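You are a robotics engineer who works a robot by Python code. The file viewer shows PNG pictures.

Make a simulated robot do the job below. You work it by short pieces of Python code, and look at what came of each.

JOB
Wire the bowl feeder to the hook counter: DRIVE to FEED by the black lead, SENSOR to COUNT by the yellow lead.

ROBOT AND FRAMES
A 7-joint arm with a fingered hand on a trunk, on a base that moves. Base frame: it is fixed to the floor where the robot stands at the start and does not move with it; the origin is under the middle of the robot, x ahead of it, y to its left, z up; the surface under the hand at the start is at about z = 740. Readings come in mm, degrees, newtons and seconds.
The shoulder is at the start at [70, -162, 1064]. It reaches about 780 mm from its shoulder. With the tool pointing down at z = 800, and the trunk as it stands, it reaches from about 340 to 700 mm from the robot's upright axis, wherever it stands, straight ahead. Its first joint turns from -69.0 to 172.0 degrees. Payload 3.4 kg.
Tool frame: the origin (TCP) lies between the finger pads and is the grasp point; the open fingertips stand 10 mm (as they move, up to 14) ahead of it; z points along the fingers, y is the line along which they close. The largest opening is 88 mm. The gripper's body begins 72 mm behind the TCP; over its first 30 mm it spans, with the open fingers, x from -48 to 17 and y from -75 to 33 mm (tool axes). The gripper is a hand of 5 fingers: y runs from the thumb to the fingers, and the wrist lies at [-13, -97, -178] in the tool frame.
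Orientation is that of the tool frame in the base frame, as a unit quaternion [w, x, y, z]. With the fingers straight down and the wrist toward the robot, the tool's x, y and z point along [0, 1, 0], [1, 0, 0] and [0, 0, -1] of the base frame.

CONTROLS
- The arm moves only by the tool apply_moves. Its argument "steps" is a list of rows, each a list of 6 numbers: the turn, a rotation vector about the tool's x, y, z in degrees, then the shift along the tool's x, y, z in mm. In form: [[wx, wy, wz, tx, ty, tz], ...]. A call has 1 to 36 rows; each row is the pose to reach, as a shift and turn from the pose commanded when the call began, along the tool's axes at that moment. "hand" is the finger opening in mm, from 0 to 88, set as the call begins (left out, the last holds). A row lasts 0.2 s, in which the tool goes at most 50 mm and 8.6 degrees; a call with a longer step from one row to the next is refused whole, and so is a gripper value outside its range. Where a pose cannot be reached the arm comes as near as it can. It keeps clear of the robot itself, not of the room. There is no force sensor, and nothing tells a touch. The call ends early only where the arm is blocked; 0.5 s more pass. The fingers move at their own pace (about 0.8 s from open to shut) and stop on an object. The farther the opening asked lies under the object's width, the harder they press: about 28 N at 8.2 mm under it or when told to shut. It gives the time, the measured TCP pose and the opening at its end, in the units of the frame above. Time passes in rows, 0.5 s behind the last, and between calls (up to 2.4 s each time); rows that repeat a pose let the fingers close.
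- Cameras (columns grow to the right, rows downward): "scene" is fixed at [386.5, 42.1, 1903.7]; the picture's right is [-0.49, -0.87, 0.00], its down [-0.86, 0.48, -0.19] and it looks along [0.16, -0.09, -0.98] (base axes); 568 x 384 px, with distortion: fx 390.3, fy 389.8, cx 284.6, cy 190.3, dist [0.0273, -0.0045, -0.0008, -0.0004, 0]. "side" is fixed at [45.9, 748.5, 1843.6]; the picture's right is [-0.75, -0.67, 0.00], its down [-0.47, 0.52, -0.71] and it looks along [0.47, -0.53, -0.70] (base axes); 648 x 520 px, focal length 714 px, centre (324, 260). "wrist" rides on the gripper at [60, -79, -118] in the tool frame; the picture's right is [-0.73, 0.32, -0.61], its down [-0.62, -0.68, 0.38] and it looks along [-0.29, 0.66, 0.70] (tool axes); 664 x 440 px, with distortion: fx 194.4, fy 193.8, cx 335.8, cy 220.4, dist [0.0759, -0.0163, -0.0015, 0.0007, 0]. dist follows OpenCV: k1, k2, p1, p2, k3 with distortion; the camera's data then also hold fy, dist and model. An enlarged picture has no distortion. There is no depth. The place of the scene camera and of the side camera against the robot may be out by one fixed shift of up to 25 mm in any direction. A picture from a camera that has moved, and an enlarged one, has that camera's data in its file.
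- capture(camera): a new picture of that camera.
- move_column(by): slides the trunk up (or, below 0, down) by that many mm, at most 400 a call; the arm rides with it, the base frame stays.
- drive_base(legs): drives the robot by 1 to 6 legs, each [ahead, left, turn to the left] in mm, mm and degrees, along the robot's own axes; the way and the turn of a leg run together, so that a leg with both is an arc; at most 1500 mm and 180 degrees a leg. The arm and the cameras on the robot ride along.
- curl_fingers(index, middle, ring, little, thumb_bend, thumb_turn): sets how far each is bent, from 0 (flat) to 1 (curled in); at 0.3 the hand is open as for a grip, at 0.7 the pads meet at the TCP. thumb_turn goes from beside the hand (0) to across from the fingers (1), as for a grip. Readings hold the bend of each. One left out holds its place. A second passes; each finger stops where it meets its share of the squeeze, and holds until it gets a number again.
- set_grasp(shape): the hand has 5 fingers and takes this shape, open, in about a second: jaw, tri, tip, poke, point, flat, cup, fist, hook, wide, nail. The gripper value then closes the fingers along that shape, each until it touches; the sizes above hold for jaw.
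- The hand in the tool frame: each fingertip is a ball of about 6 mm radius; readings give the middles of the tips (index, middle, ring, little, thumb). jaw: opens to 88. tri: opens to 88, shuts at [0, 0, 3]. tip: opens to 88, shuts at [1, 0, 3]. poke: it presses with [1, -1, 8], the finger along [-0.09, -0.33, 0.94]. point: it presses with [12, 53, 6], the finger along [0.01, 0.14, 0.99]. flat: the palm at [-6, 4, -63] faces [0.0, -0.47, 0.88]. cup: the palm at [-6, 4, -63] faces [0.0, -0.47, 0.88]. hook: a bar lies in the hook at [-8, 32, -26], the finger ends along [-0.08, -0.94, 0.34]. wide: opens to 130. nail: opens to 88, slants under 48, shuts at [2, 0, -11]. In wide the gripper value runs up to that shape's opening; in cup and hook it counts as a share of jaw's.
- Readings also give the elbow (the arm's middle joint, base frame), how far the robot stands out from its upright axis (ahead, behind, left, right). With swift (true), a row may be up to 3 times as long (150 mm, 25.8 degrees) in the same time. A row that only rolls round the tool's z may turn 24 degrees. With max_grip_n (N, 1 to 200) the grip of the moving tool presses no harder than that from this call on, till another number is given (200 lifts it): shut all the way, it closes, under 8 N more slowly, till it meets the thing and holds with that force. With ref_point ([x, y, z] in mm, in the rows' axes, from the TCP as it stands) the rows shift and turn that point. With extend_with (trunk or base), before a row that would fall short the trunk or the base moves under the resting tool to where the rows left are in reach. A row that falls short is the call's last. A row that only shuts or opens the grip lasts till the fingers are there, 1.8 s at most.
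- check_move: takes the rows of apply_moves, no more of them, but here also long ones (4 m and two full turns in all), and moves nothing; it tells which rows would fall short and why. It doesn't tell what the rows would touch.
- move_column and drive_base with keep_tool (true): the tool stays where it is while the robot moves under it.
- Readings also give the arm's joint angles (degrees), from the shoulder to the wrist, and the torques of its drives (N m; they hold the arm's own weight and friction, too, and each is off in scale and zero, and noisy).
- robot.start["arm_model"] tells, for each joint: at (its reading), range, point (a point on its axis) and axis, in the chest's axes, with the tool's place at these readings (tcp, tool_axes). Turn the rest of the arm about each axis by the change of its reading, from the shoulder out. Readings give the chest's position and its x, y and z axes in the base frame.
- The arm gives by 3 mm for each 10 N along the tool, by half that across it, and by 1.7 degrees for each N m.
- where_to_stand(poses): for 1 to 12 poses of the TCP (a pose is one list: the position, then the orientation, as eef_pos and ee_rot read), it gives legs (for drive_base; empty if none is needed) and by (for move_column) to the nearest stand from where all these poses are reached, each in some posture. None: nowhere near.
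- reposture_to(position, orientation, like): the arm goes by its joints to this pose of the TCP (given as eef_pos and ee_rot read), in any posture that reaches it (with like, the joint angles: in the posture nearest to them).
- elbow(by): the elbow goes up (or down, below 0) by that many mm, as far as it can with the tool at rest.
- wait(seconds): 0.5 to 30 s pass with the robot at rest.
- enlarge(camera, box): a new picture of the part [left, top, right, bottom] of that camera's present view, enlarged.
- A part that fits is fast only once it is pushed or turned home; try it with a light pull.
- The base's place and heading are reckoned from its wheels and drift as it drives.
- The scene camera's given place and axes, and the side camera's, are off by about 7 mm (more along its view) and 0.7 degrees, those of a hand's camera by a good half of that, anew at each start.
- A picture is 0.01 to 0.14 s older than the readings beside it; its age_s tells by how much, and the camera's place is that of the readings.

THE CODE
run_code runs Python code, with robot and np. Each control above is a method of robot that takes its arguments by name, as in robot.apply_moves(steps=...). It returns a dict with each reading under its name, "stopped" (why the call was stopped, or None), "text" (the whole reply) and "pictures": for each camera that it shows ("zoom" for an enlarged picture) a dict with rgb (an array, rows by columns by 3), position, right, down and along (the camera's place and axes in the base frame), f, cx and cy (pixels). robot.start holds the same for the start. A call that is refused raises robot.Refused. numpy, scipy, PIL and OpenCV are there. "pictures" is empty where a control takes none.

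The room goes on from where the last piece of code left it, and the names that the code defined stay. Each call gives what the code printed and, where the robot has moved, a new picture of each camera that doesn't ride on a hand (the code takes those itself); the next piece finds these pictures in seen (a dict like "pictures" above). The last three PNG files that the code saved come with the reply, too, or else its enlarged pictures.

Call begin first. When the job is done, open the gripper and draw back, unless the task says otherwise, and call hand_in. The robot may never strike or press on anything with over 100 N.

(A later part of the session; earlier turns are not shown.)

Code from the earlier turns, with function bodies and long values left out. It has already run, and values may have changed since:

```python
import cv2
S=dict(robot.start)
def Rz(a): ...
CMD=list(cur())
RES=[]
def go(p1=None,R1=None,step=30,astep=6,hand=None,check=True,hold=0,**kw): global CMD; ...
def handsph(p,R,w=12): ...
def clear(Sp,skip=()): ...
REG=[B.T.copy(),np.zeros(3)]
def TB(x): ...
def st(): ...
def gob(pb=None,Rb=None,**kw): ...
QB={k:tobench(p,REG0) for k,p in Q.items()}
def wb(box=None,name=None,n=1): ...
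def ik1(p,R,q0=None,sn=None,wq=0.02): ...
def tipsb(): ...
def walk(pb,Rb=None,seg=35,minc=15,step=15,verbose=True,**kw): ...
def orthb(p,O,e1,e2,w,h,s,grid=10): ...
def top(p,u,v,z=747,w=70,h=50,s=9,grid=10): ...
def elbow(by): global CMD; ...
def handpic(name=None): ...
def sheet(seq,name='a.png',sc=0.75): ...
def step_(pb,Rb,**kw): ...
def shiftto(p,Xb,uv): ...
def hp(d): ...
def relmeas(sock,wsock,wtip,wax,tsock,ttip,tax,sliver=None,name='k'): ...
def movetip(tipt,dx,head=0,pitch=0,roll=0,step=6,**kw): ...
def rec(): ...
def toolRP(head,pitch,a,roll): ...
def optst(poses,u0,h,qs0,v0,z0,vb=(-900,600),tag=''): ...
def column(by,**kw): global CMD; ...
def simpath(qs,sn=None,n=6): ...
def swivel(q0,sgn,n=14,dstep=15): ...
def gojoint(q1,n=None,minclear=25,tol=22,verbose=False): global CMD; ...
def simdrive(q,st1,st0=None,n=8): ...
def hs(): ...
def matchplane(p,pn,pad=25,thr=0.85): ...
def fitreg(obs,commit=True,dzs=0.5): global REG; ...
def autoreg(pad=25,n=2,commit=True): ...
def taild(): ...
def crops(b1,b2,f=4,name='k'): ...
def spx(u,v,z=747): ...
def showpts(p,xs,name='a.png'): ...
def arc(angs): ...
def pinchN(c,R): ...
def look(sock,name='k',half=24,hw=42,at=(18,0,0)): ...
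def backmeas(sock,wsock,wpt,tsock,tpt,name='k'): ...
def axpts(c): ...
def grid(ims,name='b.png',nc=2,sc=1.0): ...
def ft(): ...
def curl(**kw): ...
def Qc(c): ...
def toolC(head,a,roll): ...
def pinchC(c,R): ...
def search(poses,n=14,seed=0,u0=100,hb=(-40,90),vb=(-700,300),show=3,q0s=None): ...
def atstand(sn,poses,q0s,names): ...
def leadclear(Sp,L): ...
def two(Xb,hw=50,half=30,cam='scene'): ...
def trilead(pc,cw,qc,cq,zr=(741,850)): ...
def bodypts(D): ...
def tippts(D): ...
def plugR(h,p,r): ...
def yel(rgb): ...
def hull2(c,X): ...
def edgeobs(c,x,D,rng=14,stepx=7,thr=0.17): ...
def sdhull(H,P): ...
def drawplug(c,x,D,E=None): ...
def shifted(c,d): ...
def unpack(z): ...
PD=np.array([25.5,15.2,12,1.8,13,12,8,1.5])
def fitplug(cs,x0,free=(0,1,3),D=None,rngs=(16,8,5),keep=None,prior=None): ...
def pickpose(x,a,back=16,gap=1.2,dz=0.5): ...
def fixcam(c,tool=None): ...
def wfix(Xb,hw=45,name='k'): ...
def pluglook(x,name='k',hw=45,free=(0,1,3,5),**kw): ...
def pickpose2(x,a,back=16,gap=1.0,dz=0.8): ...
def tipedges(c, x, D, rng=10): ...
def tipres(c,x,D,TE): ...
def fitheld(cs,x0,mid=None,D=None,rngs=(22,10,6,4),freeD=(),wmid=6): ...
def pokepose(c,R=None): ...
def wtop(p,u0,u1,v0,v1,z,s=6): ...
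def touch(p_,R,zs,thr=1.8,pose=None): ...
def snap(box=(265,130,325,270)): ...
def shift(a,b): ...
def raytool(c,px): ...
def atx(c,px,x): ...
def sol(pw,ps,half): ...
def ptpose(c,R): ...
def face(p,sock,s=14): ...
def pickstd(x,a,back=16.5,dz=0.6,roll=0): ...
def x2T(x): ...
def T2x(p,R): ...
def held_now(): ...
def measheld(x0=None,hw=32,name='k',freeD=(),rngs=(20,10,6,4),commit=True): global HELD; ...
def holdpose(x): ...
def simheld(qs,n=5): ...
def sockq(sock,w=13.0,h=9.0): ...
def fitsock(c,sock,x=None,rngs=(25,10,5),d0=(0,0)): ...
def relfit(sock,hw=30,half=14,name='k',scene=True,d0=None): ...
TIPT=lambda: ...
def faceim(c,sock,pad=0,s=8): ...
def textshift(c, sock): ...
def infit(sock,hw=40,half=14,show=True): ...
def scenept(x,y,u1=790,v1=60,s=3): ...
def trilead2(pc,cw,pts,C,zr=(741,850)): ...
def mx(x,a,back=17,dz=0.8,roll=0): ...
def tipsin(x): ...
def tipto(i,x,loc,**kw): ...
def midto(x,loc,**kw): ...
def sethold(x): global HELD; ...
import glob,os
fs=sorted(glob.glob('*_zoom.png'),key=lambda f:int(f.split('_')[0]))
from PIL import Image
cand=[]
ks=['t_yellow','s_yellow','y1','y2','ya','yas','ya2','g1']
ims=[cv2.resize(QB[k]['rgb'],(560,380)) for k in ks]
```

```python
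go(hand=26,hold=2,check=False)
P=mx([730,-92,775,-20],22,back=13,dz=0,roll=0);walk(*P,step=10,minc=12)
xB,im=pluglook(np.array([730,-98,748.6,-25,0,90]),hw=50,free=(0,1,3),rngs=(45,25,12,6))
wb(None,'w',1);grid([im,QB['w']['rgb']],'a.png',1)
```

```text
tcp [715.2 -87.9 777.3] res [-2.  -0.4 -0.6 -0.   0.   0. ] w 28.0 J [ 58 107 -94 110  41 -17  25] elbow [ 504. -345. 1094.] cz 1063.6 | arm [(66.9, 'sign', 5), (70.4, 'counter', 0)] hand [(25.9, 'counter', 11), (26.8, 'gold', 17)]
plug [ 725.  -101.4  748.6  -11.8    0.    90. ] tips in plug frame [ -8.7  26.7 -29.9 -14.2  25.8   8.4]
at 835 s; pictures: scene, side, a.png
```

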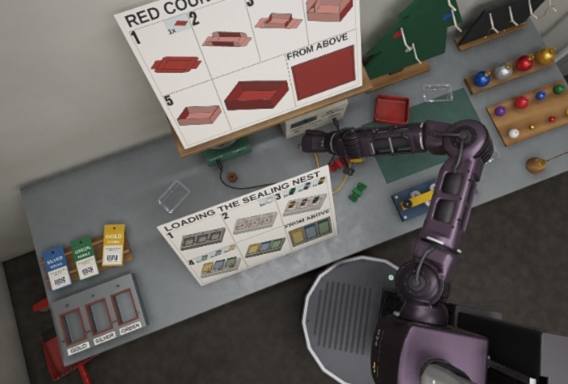

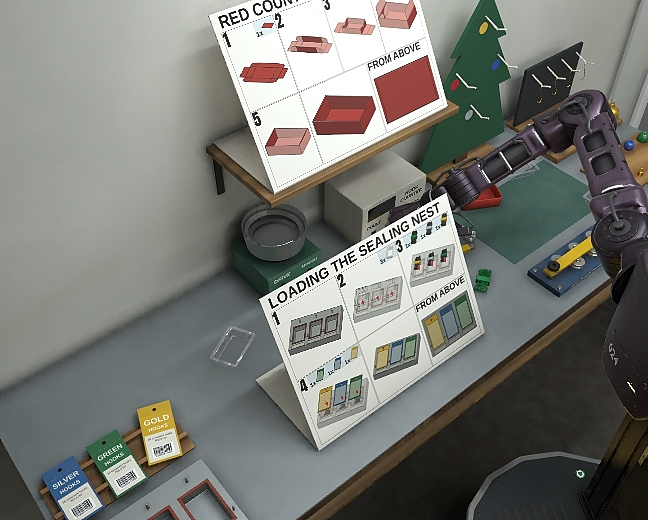

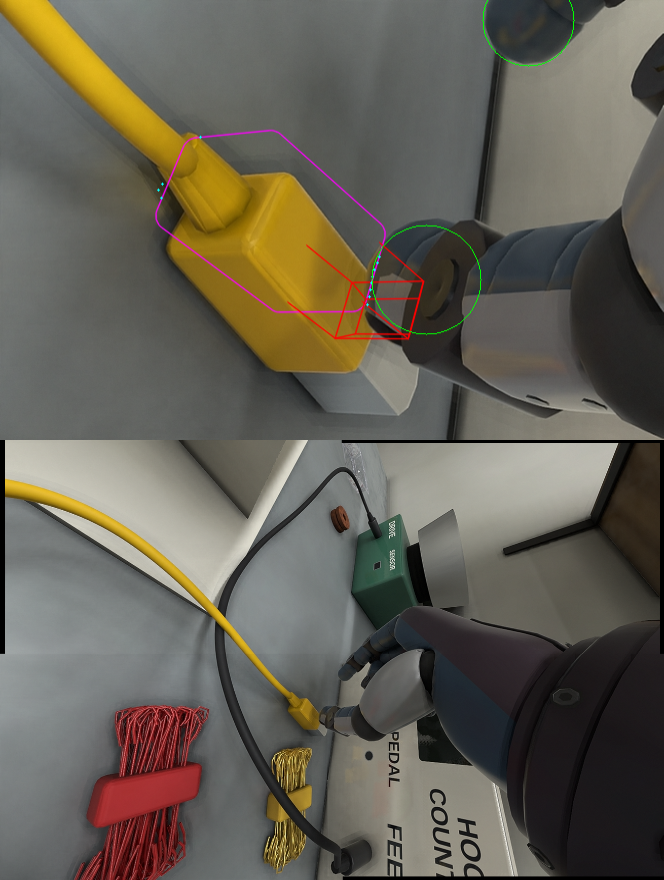

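```python
def coarse(c,x0,span=16,hs=(-24,-12,0,12,24),step=2):
    Y=(cv2.resize(yel(c['rgb']).astype(np.float32),None,fx=.25,fy=.25,interpolation=cv2.INTER_AREA)>0.17).astype(np.float32);best=(-9,None);P=bodypts(PD)[::3]
    for dh in hs:
        for du in np.arange(-span,span+.1,step):
            for dv in np.arange(-span,span+.1,step):
                x=np.array(x0,float)+[du,dv,0,dh,0,0];H=hull2(c,x[:3]+P@plugR(*x[3:]).T)/4
                m=np.zeros(Y.shape,np.uint8);cv2.fillConvexPoly(m,np.round(H).astype(np.int32),1);n=m.sum()
                if n<50: continue
                r=cv2.dilate(m,np.ones((7,7),np.uint8))-m;s=Y[m>0].mean()-Y[r>0].mean()
                if s>best[0]: best=(s,x)
    return best
def findplug(x0,hw=50,span=16,free=(0,1,3),name='k',**kw):
    x0=np.array(x0,float);p=wfix(x0[:3]+plugR(*x0[3:])@[-6,0,0],hw,name);s,x=coarse(p,x0,span,**kw);y,E=fitplug([p],x,free,rngs=(12,7,4));im=drawplug(p,y,PD,E[0])
    print('score %.2f plug'%s,np.round(y,1),'tips',np.round(tipsin(y),1).ravel());return y,im
xB,im=findplug([730,-108,748.6,-25,0,90]);grid([im],'a.png',1)
```

```text
score 0.78 plug [ 727.  -108.9  748.6  -22.1    0.    90. ] tips [-18.6  26.7 -34.  -17.1  25.8   4.6]
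at 835 s; pictures: a.png
```

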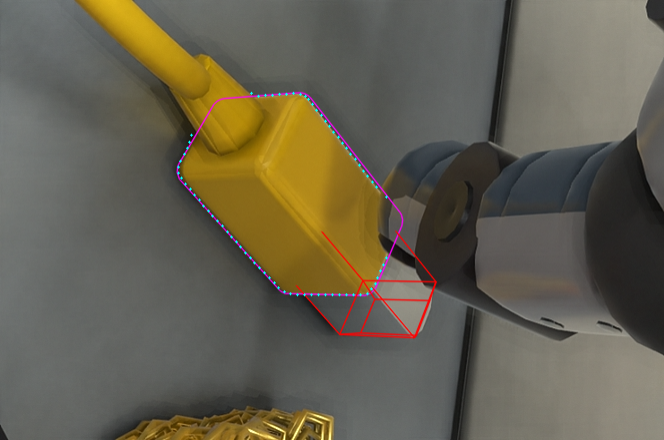

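```python
go(hand=22,hold=2,check=False)
midto(xB,[-13,22,0],step=6);xB,im=findplug(xB,hw=45,span=4,hs=(0,))
midto(xB,[-13,10,0],step=6);midto(xB,[-13,2,0],step=4,hold=1);print(np.round(tipsin(xB),1))
go(hand=0,max_grip_n=14,hold=6,check=False);print(np.round(tipsin(xB),1));sethold(xB)
def heldpic(hw=45,name='k'):
    x=held_now();return wfix(x[:3]+plugR(*x[3:])@[-15,0,0],hw,name)['rgb']
ims=[heldpic()]
gob(TB(CMD[0])+[0,0,14],REG[0]@CMD[1],step=5)
for xt in ([720,-60,763,0,0,90],[712,-5,763,15,0,90]):
    P=holdpose(xt);print(ik1(*P)[1]);walk(*P,step=8,minc=18);ims.append(heldpic())
wb(None,'w',1);grid(ims+[QB['w']['rgb']],'a.png',2,0.8)
```

```text
score 0.80 plug [ 727.9 -108.3  748.6  -22.2    0.    90. ] tips [-13.5  24.2 -17.1 -12.2  22.7  17.2]
[[-13.6   2.3 -17.5]
 [-12.3   0.8  16.8]]
[[-14.5   1.7 -10.6]
 [-12.8   2.7   7.2]]
q [ 14 105 -61 100  17   9  42] err 0.0 elbow [ 529. -298. 1121.] wrist [ 657. -166.  933.] arm [(53.9, 'counter', 0), (61.4, 'shelf', 9)] hand [(16.6, 'table', 17), (45.9, 'gold', 18)]
tcp [707.1 -58.5 767.2] res [ 1.   0.7 -0.2 -0.1 -0.3  0.3] w 8.6 J [  2 107 -54 101  49  11  13] elbow [ 538. -286. 1134.] cz 1064.2 | arm [(54.4, 'counter', 0), (56.2, 'shelf', 9)] hand [(16.2, 'table', 17), (35.9, 'counter', 11)]
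q [-17 104 -29  94   6  19  47] err 0.0 elbow [ 549. -262. 1115.] wrist [ 678. -124.  932.] arm [(44.4, 'counter', 0), (44.4, 'shelf', 9)] hand [(16.6, 'table', 17), (51.8, 'leg', 4)]
tcp [698.8  -7.5 767.3] res [ 0.3  0.4 -0.1 -0.2 -0.   0.1] w 8.1 J [-26 110 -28  95  34  21  24] elbow [ 558. -239. 1137.] cz 1064.1 | arm [(36.0, 'shelf', 9), (44.6, 'counter', 0)] hand [(17.2, 'table', 17), (46.6, 'counter', 24)]
at 848 s; pictures: scene, side, a.png
```

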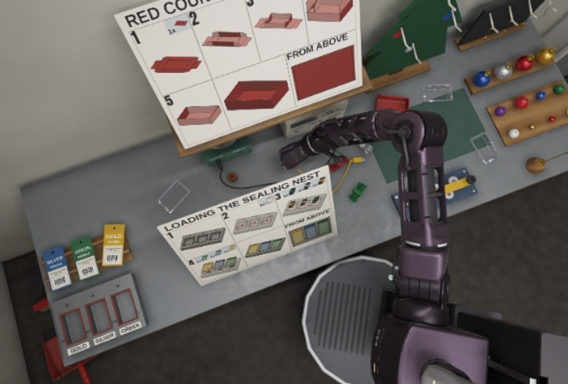

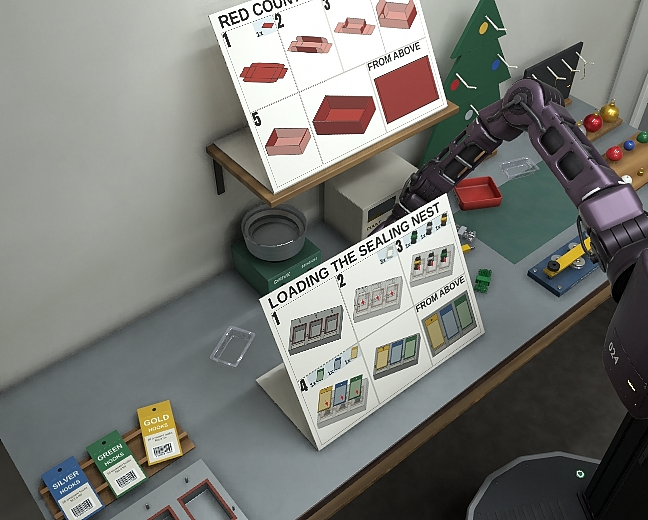

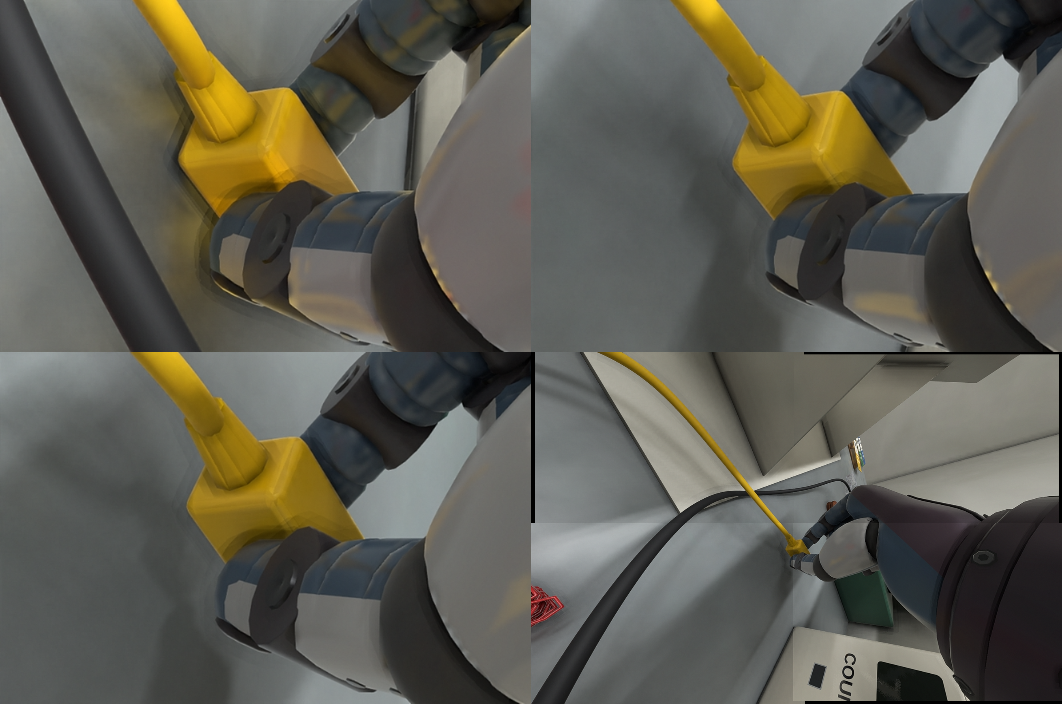

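```python
R0=REG[0]@CMD[1];x=held_now();gob(TB(CMD[0])+[0,0,748.4-x[2]],R0,step=4,hold=1);x=held_now();print(np.round(x,1))
go(hand=40,hold=5,check=False)
x[2]=748.6;x[4]=0;x[5]=90;Xs=[];FTs=[]
y,im=findplug(x,hw=45,span=6,hs=(-12,0,12));Xs.append(y);FTs.append(ft()[0])
gob(TB(CMD[0])+[0,0,19],R0,step=6,hold=1);y,im=findplug(y,hw=45,span=2,hs=(0,));Xs.append(y);FTs.append(ft()[0])
for lat in(-10,1.5):
    tipto(0,y,[-12,19,lat],step=6,hold=1);y,im=findplug(y,hw=45,span=2,hs=(0,));Xs.append(y);FTs.append(ft()[0])
xB=np.mean(Xs,0);FI=np.mean(FTs,0);print(np.round(xB,1),np.round(FTs,1));grid([im],'a.png',1);st()
```

```text
[712.1  -5.9 749.1  15.   -0.   89.8]
score 0.79 plug [711.6  -5.  748.6  15.1   0.   90. ] tips [-13.8   3.7 -25.9 -10.9   1.1  26.6]
score 0.79 plug [711.7  -3.9 748.6  15.3   0.   90. ] tips [-14.6  21.5 -25.9 -11.8  18.9  26.6]
score 0.81 plug [711.3  -5.7 748.6  15.2   0.   90. ] tips [-10.2  19.4 -10.6  -7.3  16.6  41.8]
score 0.84 plug [712.2  -5.6 748.6  16.7   0.   90. ] tips [-12.4  19.3   1.2 -11.   16.6  53.7]
[711.7  -5.1 748.6  15.6   0.   90. ] [[ 0.  26.   2.7]
 [ 0.  26.   2.7]
 [ 0.  26.   2.7]
 [ 0.  26.   2.7]]
tcp [707.6 -35.4 769.2] res [ 0.8 -1.   0.3 -0.   0.  -0. ] w 40.0 J [-21 110 -35  93  34  25  23] elbow [ 553. -248. 1140.] cz 1064.1 | arm [(32.3, 'shelf', 9), (37.4, 'counter', 0)] hand [(18.2, 'table', 17), (36.6, 'counter', 16)]
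at 855 s; pictures: scene, side, a.png
```

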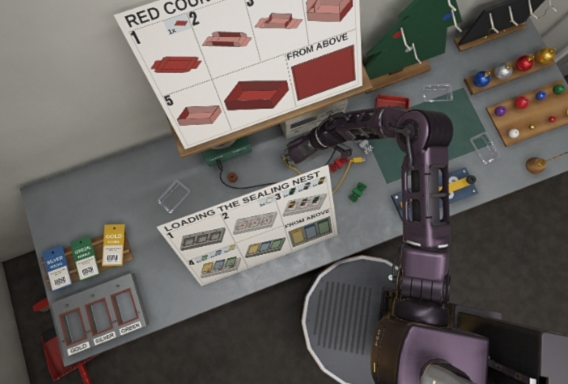

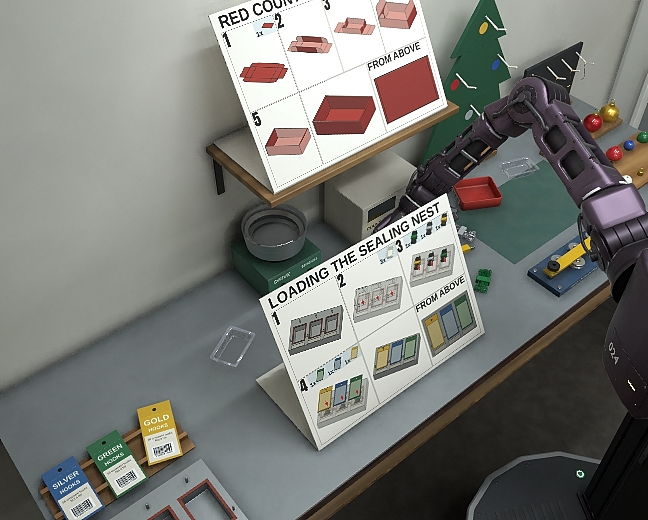

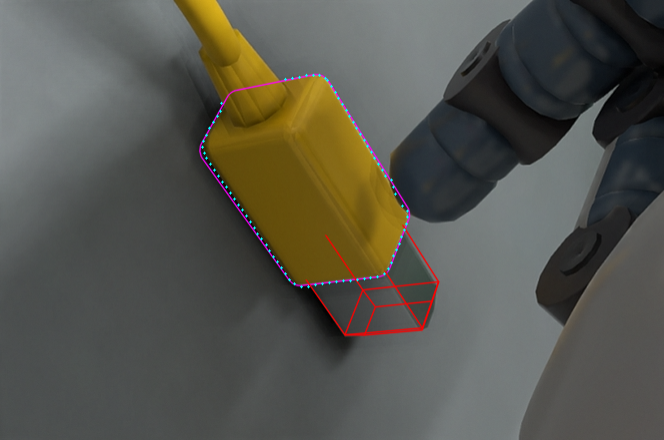

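```python
Rp=plugR(*xB[3:]);t0=tipsin(xB);print(np.round(t0,1));p0=TB(CMD[0]);R0=REG[0]@CMD[1];ims=[]
for lat,h in [(2.3,10.3),(7,9.8),(12,9),(17,7.5),(21,6)]:
    gob(p0+Rp@[0,h-t0[0,1],lat-t0[0,2]],R0,step=3,check=False);print(np.round(tipsin(xB)[0],1),np.round(RES[-1][:3],1));ims.append(wfix(xB[:3]+[-6,-8,0],45,'k')['rgb'])
grid(ims,'a.png',2,0.7)
```

```text
[[-12.1  19.3   2.1]
 [ -9.6  16.6  54.5]]
[-13.   13.1   0.6] [-0.3  0.5  3. ]
[-13.3  14.1   2.1] [-1.4  0.9  4.1]
[-14.    8.8  10.5] [-1.5 -0.1  0.9]
[-12.9   7.2  15.7] [-0.3 -0.1  0.8]
[-13.    2.7  19.6] [-0.5 -0.1 -2.2]
at 861 s; pictures: scene, side, a.png
```

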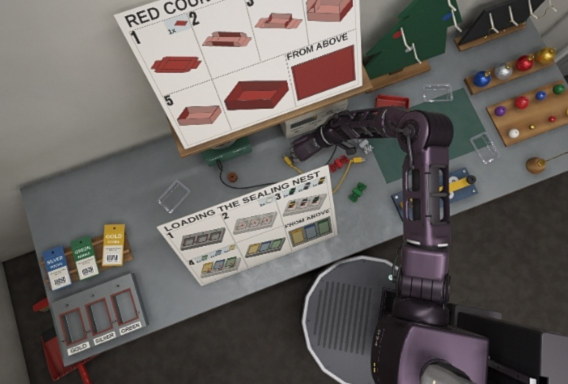

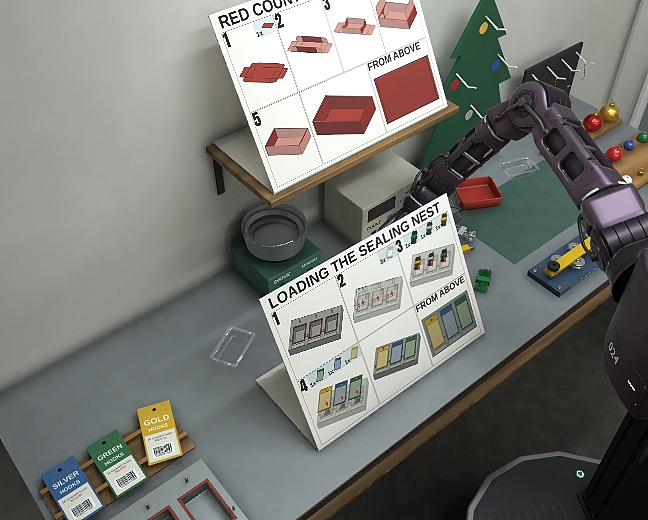

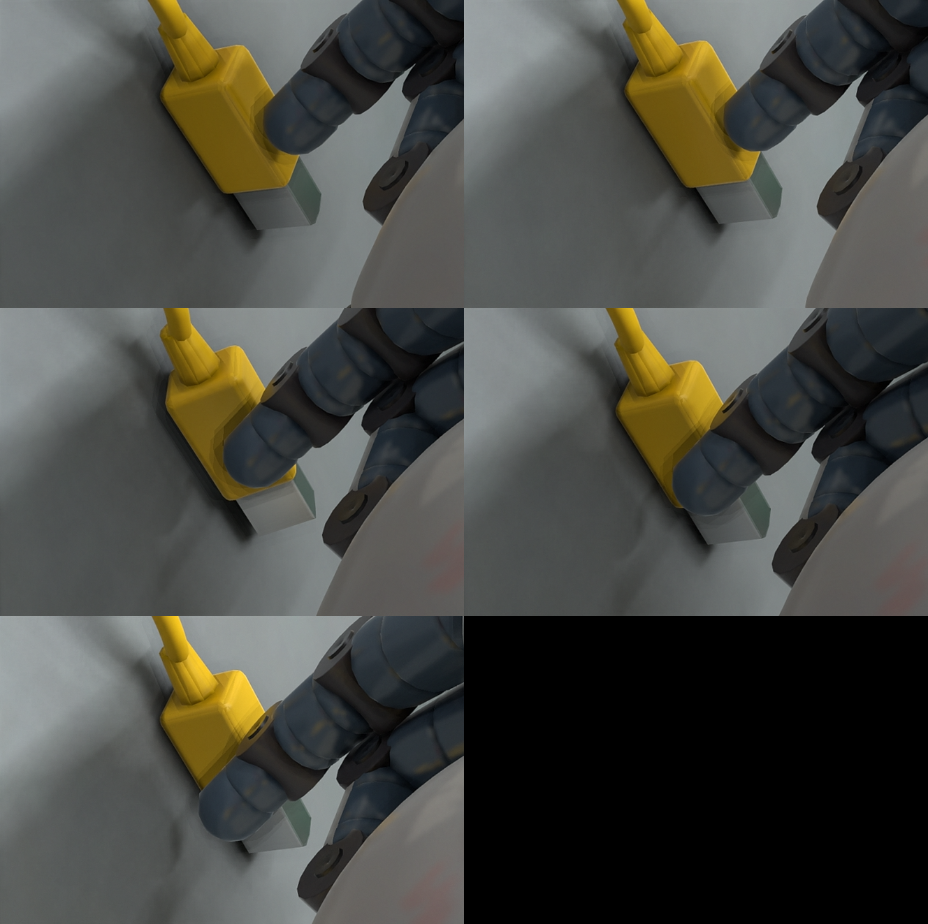

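```python
R0=REG[0]@CMD[1];gob(TB(CMD[0])+Rp@[0,2,4],R0,step=4);gob(TB(CMD[0])+[0,0,24],R0,step=6)
go(hand=24,hold=2,check=False)
P=mx(xB+[0,0,24,0,0,0],14,back=13,dz=0);print(ik1(*P)[1]);walk(*P,step=8)
xB,im=findplug(xB,hw=45,span=10,hs=(-12,0,12));grid([im],'a.png',1)
for h in (0,8):
    P=mx([705,-5,753,h],14,back=13,dz=0,roll=-37);print(ik1(*P)[1],clear(handsph(*P,12))[:3])
```

```text
q [ 18  95 -48  89 -38  32  90] err 0.3 elbow [ 542. -286. 1075.] wrist [ 697. -119.  946.] arm [(34.4, 'counter', 0), (43.3, 'shelf', 9)] hand [(24.7, 'table', 17), (63.0, 'leg', 4)]
tcp [698.2  -8.3 775.3] res [-0.6  0.3 -0.3 -0.  -0.   0.2] w 24.7 J [-34 116 -25  91  33  30  36] elbow [ 561. -210. 1153.] cz 1065.7 | arm [(18.2, 'shelf', 9), (34.2, 'sign2', 10)] hand [(25.1, 'table', 17), (37.2, 'counter', 24)]
score 0.71 plug [713.1  -7.2 748.6  15.9   0.   90. ] tips [-13.4  25.1 -20.2 -14.2  23.7  14.7]
q [-33  91 -24  84  60  50  10] err 1.3 elbow [ 541. -286. 1045.] wrist [ 661. -193.  830.] arm [(22.2, 'red', 2), (22.7, 'table', 2)] hand [(-0.7, 'table', 17), (43.9, 'red', 23)] [(-2.0, 'table', 17), (20.1, 'red', 27), (29.8, 'green', 27)]
q [-28  85 -20  76  36  52  27] err 1.5 elbow [ 533. -295. 1020.] wrist [ 687. -198.  831.] arm [(16.1, 'red', 2), (23.0, 'table', 2)] hand [(-0.5, 'table', 17), (44.3, 'red', 23)] [(-2.0, 'table', 17), (13.5, 'red', 27), (25.8, 'gold', 25)]
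at 867 s; pictures: scene, side, a.png
```

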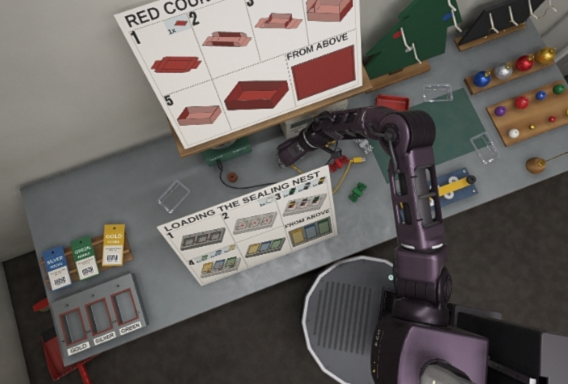

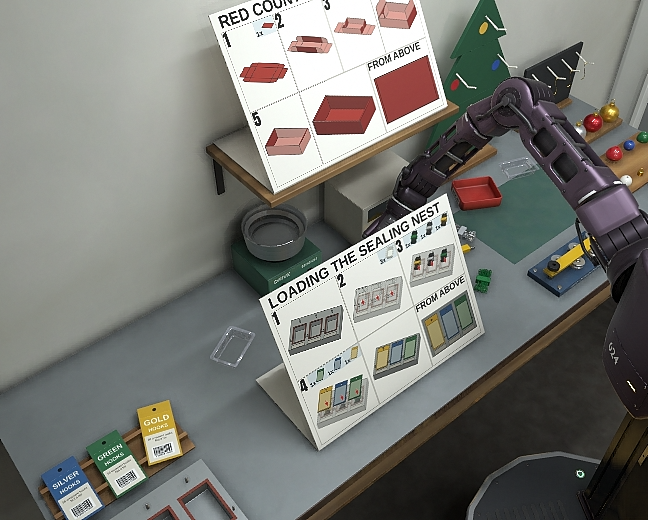

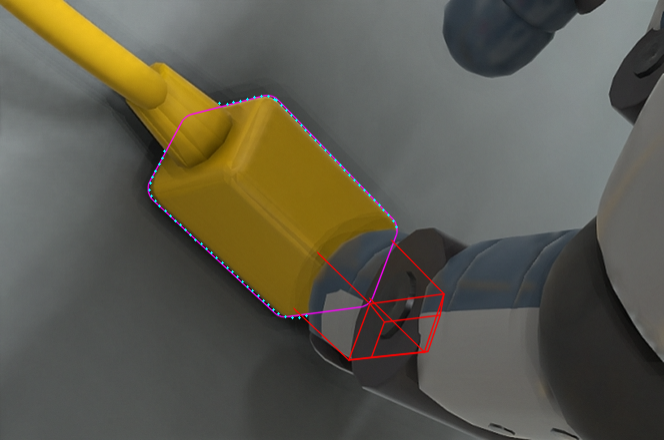

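```python
elbow(-70)
y,im=findplug(xB,hw=45,span=2,hs=(0,));xB=(xB+y)/2
midto(xB,[-13,12,0],step=6);midto(xB,[-13,4.0,0],step=4,hold=1);print(np.round(tipsin(xB),1))
go(hand=0,max_grip_n=10,hold=6,check=False);print(np.round(tipsin(xB),1));sethold(xB)
ims=[heldpic()];gob(TB(CMD[0])+[0,0,8],REG[0]@CMD[1],step=4);ims.append(heldpic());st();grid(ims,'a.png',1)
```

```text
tcp [698.5  -8.2 775.8] res [-0.6  0.3 -0.3 -0.  -0.   0.2] w 24.7 J [  2  97 -36  91 -31  29  85] elbow [ 548. -282. 1089.] cz 1067.8 | arm [(36.2, 'counter', 0), (38.5, 'shelf', 9)] hand [(24.2, 'table', 17), (37.1, 'counter', 24)]
score 0.73 plug [713.3  -7.  748.6  16.    0.   90. ] tips [-13.4  25.6 -20.1 -14.2  24.2  14.8]
[[-11.7   5.3 -17.7]
 [-12.5   3.9  17.2]]
[[-13.3   4.1 -10.9]
 [-12.5   5.3   9.2]]
tcp [700.  -11.2 761.9] res [-1.2 -0.1 -0.9 -0.  -0.   0.1] w 10.4 J [  1  95 -36  89 -32  29  84] elbow [ 548. -282. 1077.] cz 1067.8 | arm [(30.6, 'counter', 0), (45.9, 'shelf', 10)] hand [(11.6, 'table', 17), (34.4, 'counter', 24)]
at 874 s; pictures: scene, side, a.png
```

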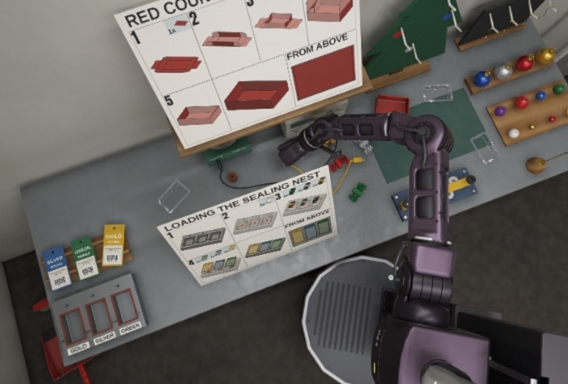

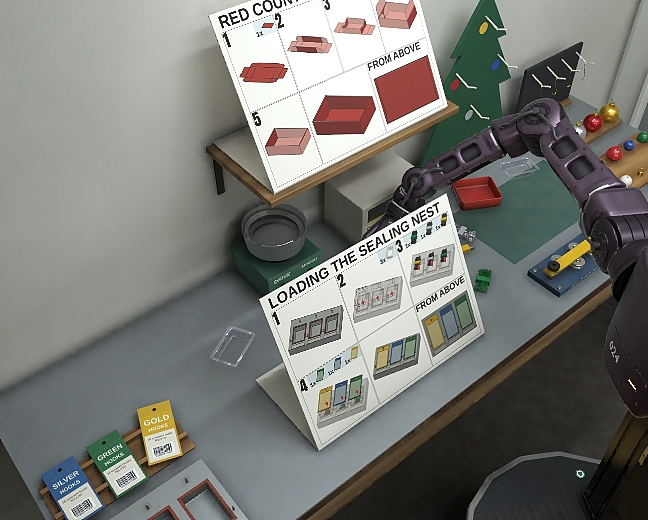

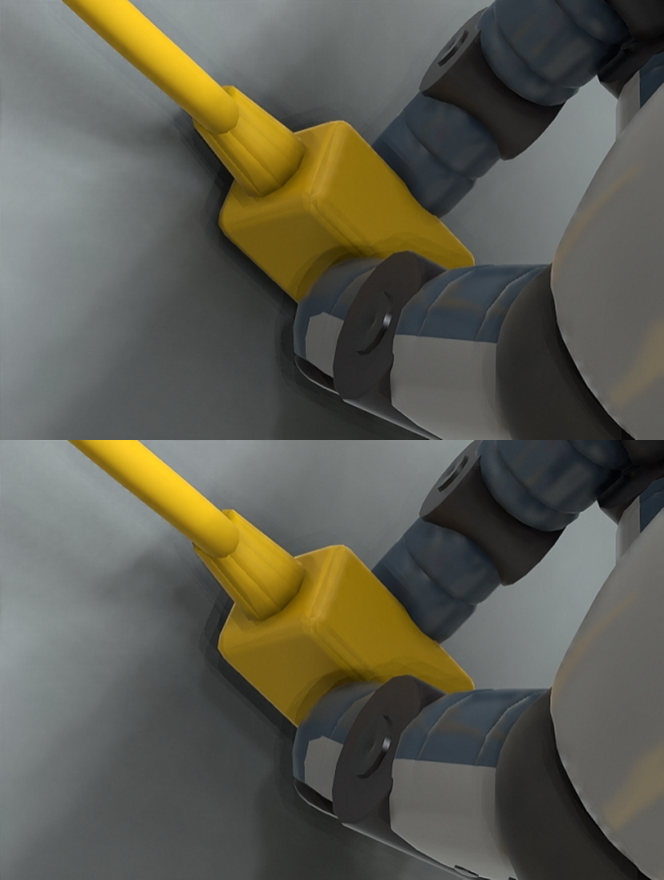

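```python
ims=[]
for xt in ([712,0,757,8,0,108],[712,8,757,6,0,127]):
    P=holdpose(xt);print(ik1(*P)[1]);walk(*P,step=6,minc=10);ims.append(heldpic())
print(np.round(tipsb()[[0,4]],1),np.round(held_now(),1))
wb(None,'w',1);grid(ims+[QB['w']['rgb']],'a.png',2,0.8)
```

```text
q [  8  94 -53  86  22  31  40] err 0.7 elbow [ 542. -286. 1070.] wrist [ 689. -159.  894.] arm [(33.3, 'counter', 0), (64.6, 'red', 2)] hand [(9.4, 'table', 17), (62.5, 'foot', 1)]
tcp [698.8  -3.1 763.1] res [-0.6  0.4 -0.7 -0.1 -0.  -0.1] w 10.3 J [ 15  94 -59  88  22  30  40] elbow [ 544. -290. 1070.] cz 1067.8 | arm [(34.6, 'counter', 0), (64.5, 'red', 2)] hand [(9.2, 'table', 17), (37.1, 'counter', 24)]
q [  9  87 -60  77  45  51  22] err 0.9 elbow [ 541. -283. 1033.] wrist [ 687. -186.  837.] arm [(22.0, 'red', 2), (29.0, 'table', 2)] hand [(6.1, 'table', 17), (55.2, 'red', 23)]
tcp [700.    1.1 763.1] res [ 0.2 -1.8  0.2  0.   0.   0. ] w 10.3 J [ 14  88 -66  79  46  51  21] elbow [ 546. -284. 1035.] cz 1067.8 | arm [(20.6, 'red', 2), (27.5, 'table', 2)] hand [(4.9, 'table', 17), (36.7, 'counter', 24)]
[[698.5  11.  767.1]
 [701.1  -5.6 755.9]] [712.4   6.2 757.2   6.   -0.  127. ]
at 877 s; pictures: scene, side, a.png
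```

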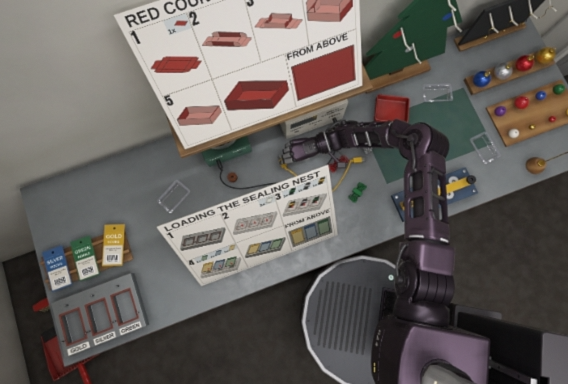

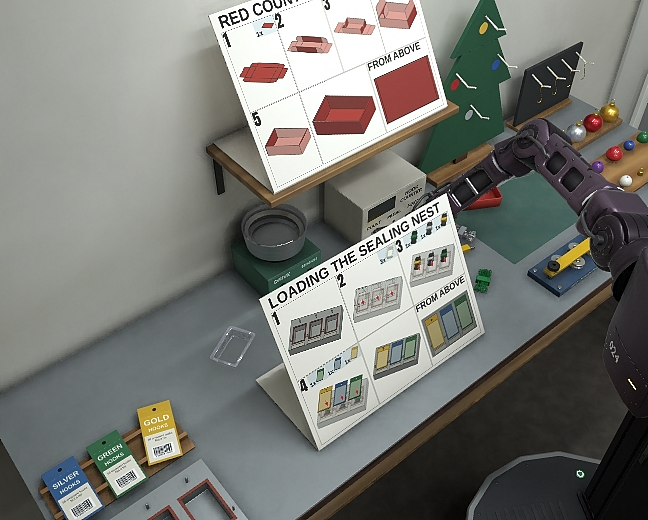

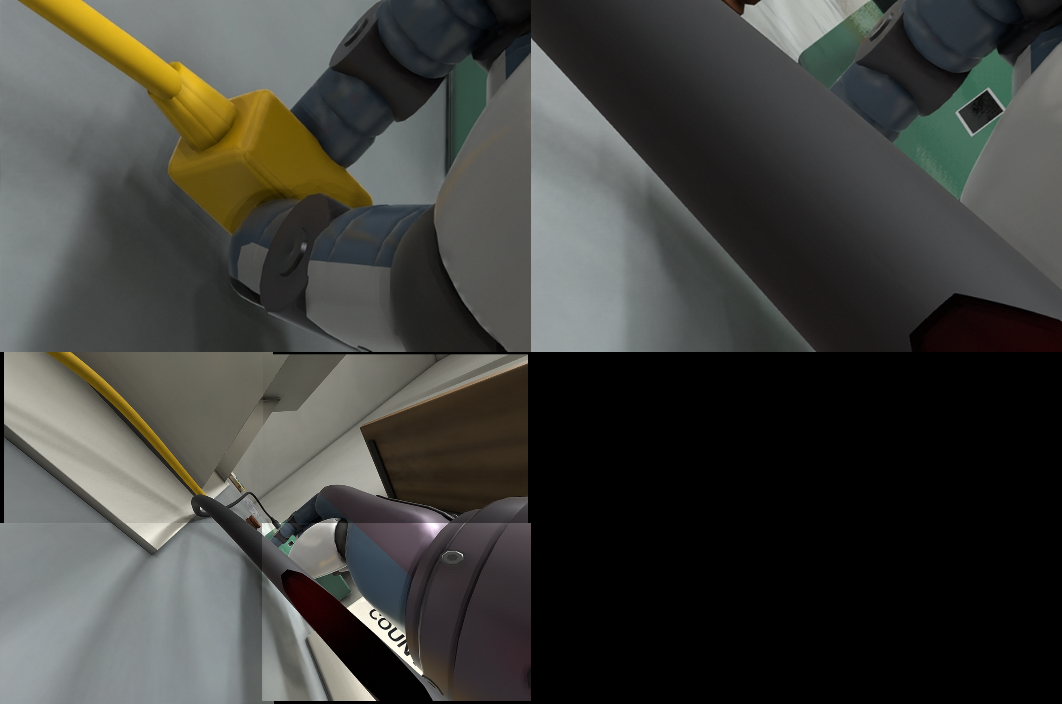

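```python
R0=REG[0]@CMD[1];gob(TB(CMD[0])+[0,0,-7.5],R0,step=3,hold=1);print(np.round(tipsb()[[0,4]],1),np.round(RES[-1][:3],1))
go(hand=14,hold=3,check=False);print(np.round(tipsb()[[0,4]],1),S.get('gripper'));x=held_now();ims=[heldpic(55)]
right=Rz(6)@[0,-1,0.]
gob(TB(CMD[0])+right*14+[0,0,1],R0,step=3);print(np.round(tipsb()[[0,4]],1));ims.append(wfix(x[:3]+[-12,-8,0],55,'k')['rgb'])
gob(TB(CMD[0])+right*4+[0,0,22],R0,step=5);ims.append(wfix(x[:3]+[-12,-8,0],55,'k')['rgb']);st();grid(ims,'a.png',2,0.8)
```

```text
[[697.7  13.5 758.8]
 [700.1  -1.5 747.4]] [-0.4  1.3 -0.7]
[[697.8  15.2 760. ]
 [700.3  -2.4 747.1]] None
[[700.   -0.5 761.3]
 [701.2 -20.1 747.4]]
tcp [700.9 -15.6 777.9] res [-0.7  0.1 -0.6 -0.1  0.1 -0.1] w 14.2 J [ 12  92 -66  80  48  54  20] elbow [ 544. -290. 1054.] cz 1067.8 | arm [(32.6, 'counter', 5), (36.3, 'red', 2)] hand [(19.8, 'table', 17), (33.9, 'counter', 11)]
at 883 s; pictures: scene, side, a.png
```

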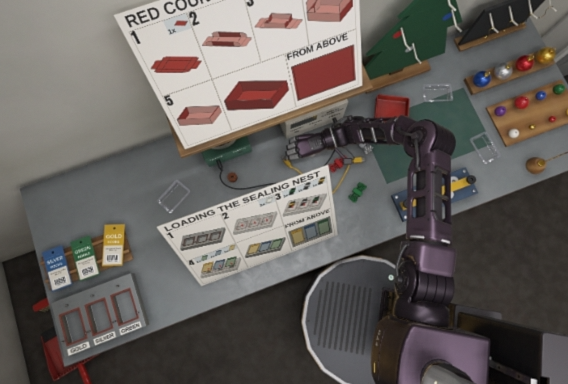

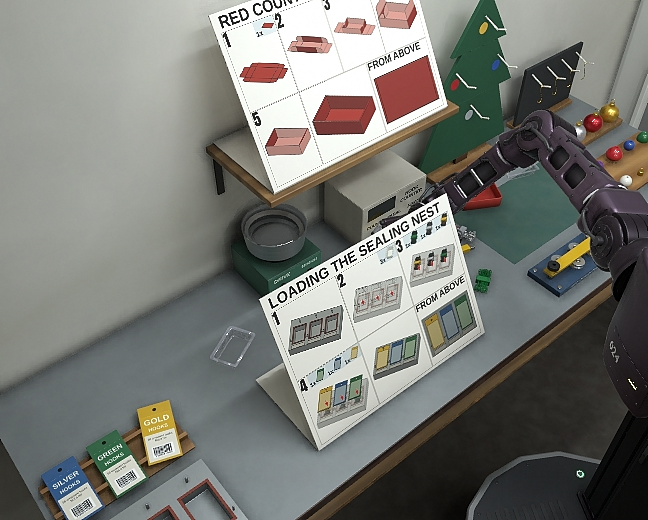

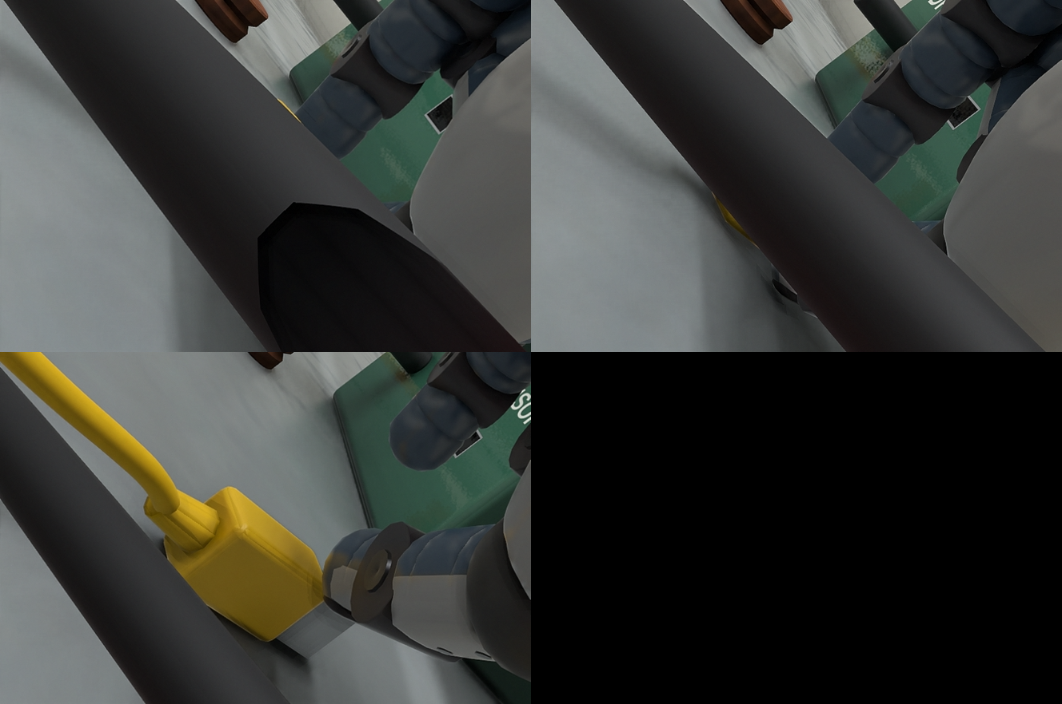

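```python
P=mx([712,-8,785,8],18,back=13,dz=0,roll=-15);walk(*P,step=8,minc=12)
P=mx([706,5,790,8],22,back=13,dz=0,roll=0);walk(*P,step=8,minc=12)
y1,im1=findplug([712,0,748.6,8,0,90],hw=45,span=14,hs=(-12,0,12));y2,im2=findplug([712,0,747,8,0,180],hw=45,span=14,hs=(-12,0,12));grid([im1,im2],'a.png',1)
```

```text
tcp [698.4 -11.3 786.2] res [-0.4 -0.7 -1.7 -0.2  0.3  0. ] w 14.2 J [ 10 101 -56  95  31  25  31] elbow [ 540. -293. 1105.] cz 1067.8 | arm [(45.9, 'counter', 0), (54.9, 'shelf', 10)] hand [(32.8, 'table', 17), (42.8, 'counter', 16)]
tcp [693.3   2.5 792.3] res [ 0.9 -0.7 -0.6 -0.  -0.1  0.1] w 14.2 J [-11 108 -34 104  19   6  44] elbow [ 547. -263. 1142.] cz 1067.8 | arm [(35.9, 'sign', 5), (48.3, 'shelf', 8)] hand [(41.6, 'table', 17), (52.9, 'leg', 4)]
score 0.85 plug [710.4  -4.1 748.6  18.8   0.   90. ] tips [-10.7  41.3 -24.3 -15.8  40.2   1.8]
score 0.72 plug [711.9  -0.1 747.   27.3   0.  180. ] tips [-10.2 -22.8 -42.9 -19.    2.3 -41.8]
at 886 s; pictures: scene, side, a.png
```

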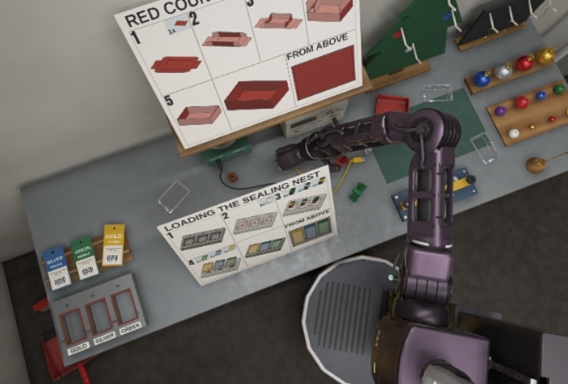

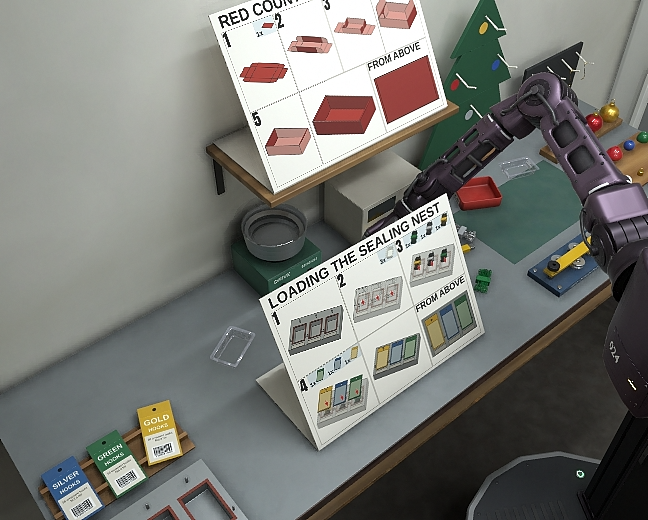

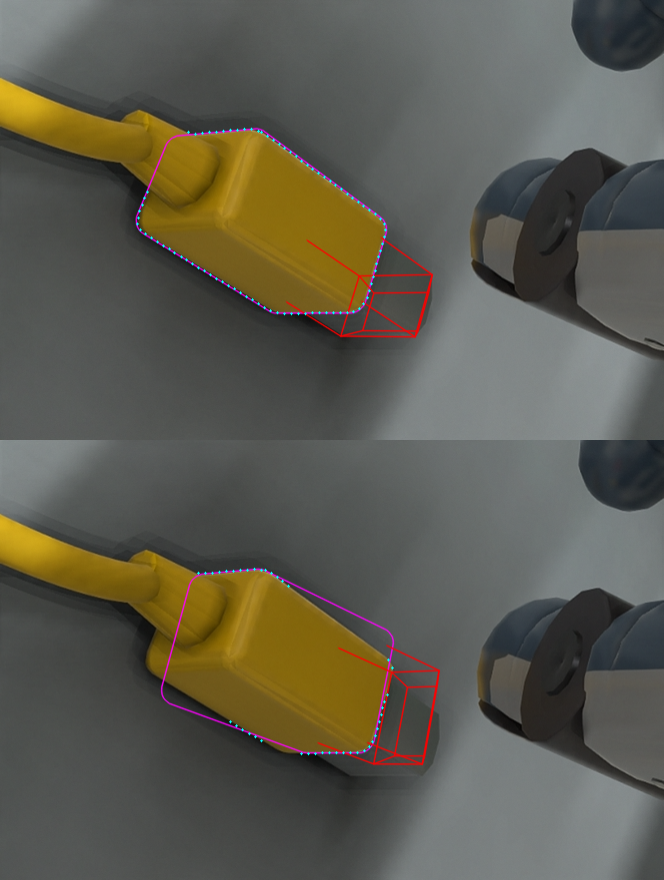

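```python
xB=y1.copy();elbow(-45);go(hand=40,hold=3,check=False)
P=mx(xB+[0,0,24,-5,0,0],22,back=13,dz=0);walk(*P,step=8,minc=15)
y,im=findplug(xB,hw=45,span=2,hs=(0,));xB=(xB+y)/2;Rp=plugR(*xB[3:])
tipto(1,xB,[-12,18,16],step=6);tipto(1,xB,[-12,2.5,14.5],step=5,hold=1);t0=tipsin(xB);print(np.round(t0,1))
p0=TB(CMD[0]);R0=REG[0]@CMD[1];ims=[]
for lat,h in [(11.5,3),(7,8),(0,12.5),(-6,14)]:
    gob(p0+Rp@[0,h-t0[1,1],lat-t0[1,2]],R0,step=3,check=False);print(np.round(tipsin(xB)[1],1));ims.append(wfix(xB[:3]+[-10,4,0],50,'k')['rgb'])
grid(ims,'a.png',2,0.75);st()
```

```text
tcp [694.7   1.4 791.5] res [ 0.9 -0.7 -0.6 -0.  -0.1  0.1] w 14.2 J [ 22  99 -56 103 -64  12 119] elbow [ 539. -297. 1103.] cz 1073.5 | arm [(36.5, 'sign', 5), (56.4, 'shelf', 8)] hand [(42.5, 'table', 17), (53.8, 'leg', 4)]
tcp [695.8  -6.7 776.2] res [-1.2  0.8  0.7  0.4  0.  -0. ] w 40.0 J [ 34  97 -68  98 -42  17  90] elbow [ 539. -300. 1088.] cz 1073.4 | arm [(55.1, 'counter', 0), (57.6, 'shelf', 9)] hand [(25.5, 'table', 17), (50.6, 'leg', 4)]
score 0.76 plug [710.2  -3.1 748.6  19.    0.   90. ] tips [-11.5  26.  -26.9 -15.9  23.5  25.8]
[[ -7.9   5.2 -39.1]
 [-12.2   2.9  13.6]]
[-12.4   0.8  13.2]
[-10.2   6.9   7.5]
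[-11.2  11.3   1.4]
[-10.8  12.8  -6.1]
tcp [690.2  24.6 765.4] res [-0.3  0.6  0.2  0.   0.1 -0.1] w 40.0 J [ 32  92 -63  98 -60  17 108] elbow [ 547. -285. 1067.] cz 1073.4 | arm [(49.4, 'sign', 6), (57.7, 'counter', 0)] hand [(14.7, 'table', 17), (42.6, 'leg', 4)]
at 896 s; pictures: scene, side, a.png
```

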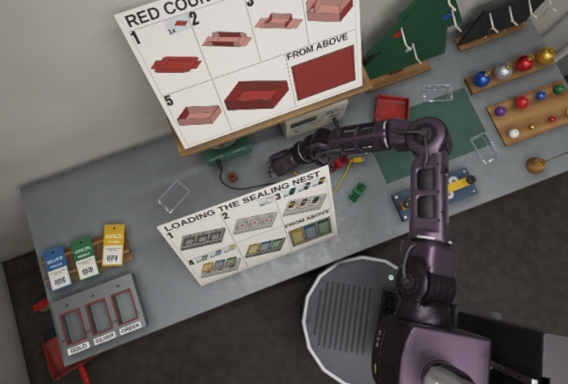

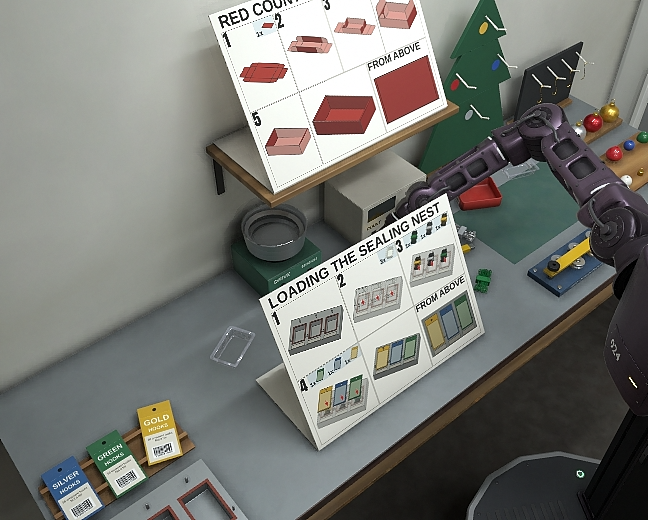

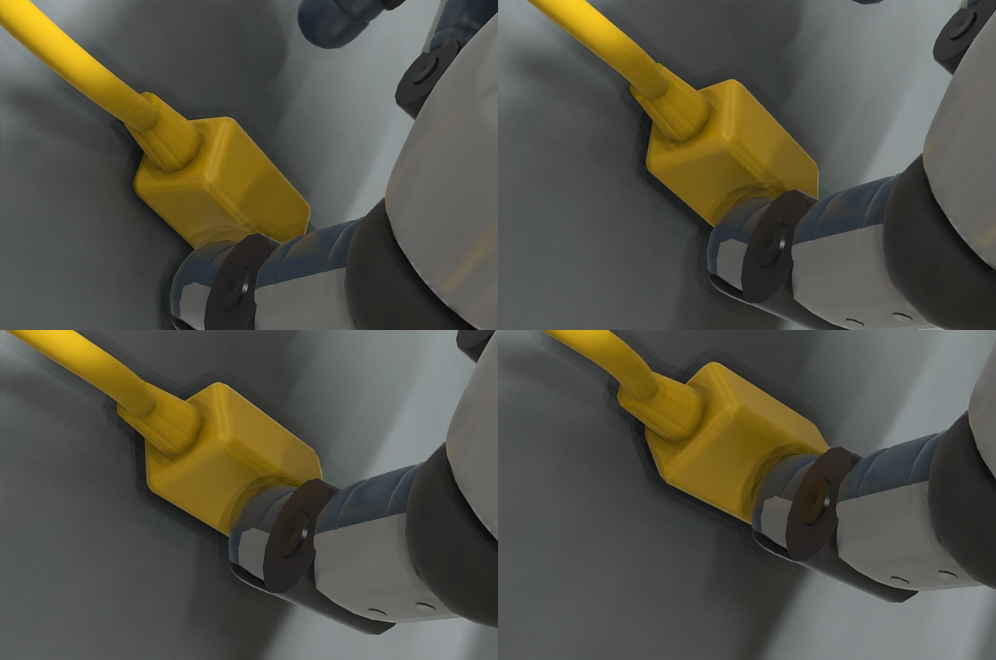

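```python
x0=xB.copy();x0[:3]+=Rp@[0,1.5,-10];x0[5]=60;x0[3]+=8
y,im=pluglook(x0,hw=45,free=(0,1,3,5),rngs=(25,14,8,5));ims=[im]
for lat,h in [(-11,13.5),(-16,12.5),(-21,11.5)]:
    gob(p0+Rp@[0,h-t0[1,1],lat-t0[1,2]],R0,step=3,check=False);print(np.round(tipsin(xB)[1],1));ims.append(wfix(xB[:3]+[-14,14,0],50,'k')['rgb'])
grid(ims,'a.png',2,0.75);st()
```

```text
plug [705.4   5.9 750.1  15.9   0.   44.9] tips in plug frame [ -7.5  43.5 -24.2  -9.    4.5  11.6]
[-12.5  10.6 -10.3]
[-13.   11.2 -15.3]
[-12.1  11.3 -21.9]
tcp [683.9  39.2 763.9] res [-1.7  1.2  1.2  0.   0.  -0.1] w 40.4 J [ 32  90 -62  98 -71  18 118] elbow [ 549. -279. 1058.] cz 1073.4 | arm [(39.4, 'sign', 7), (52.1, 'leg', 0)] hand [(13.0, 'table', 17), (36.8, 'leg', 4)]
at 899 s; pictures: scene, side, a.png
```

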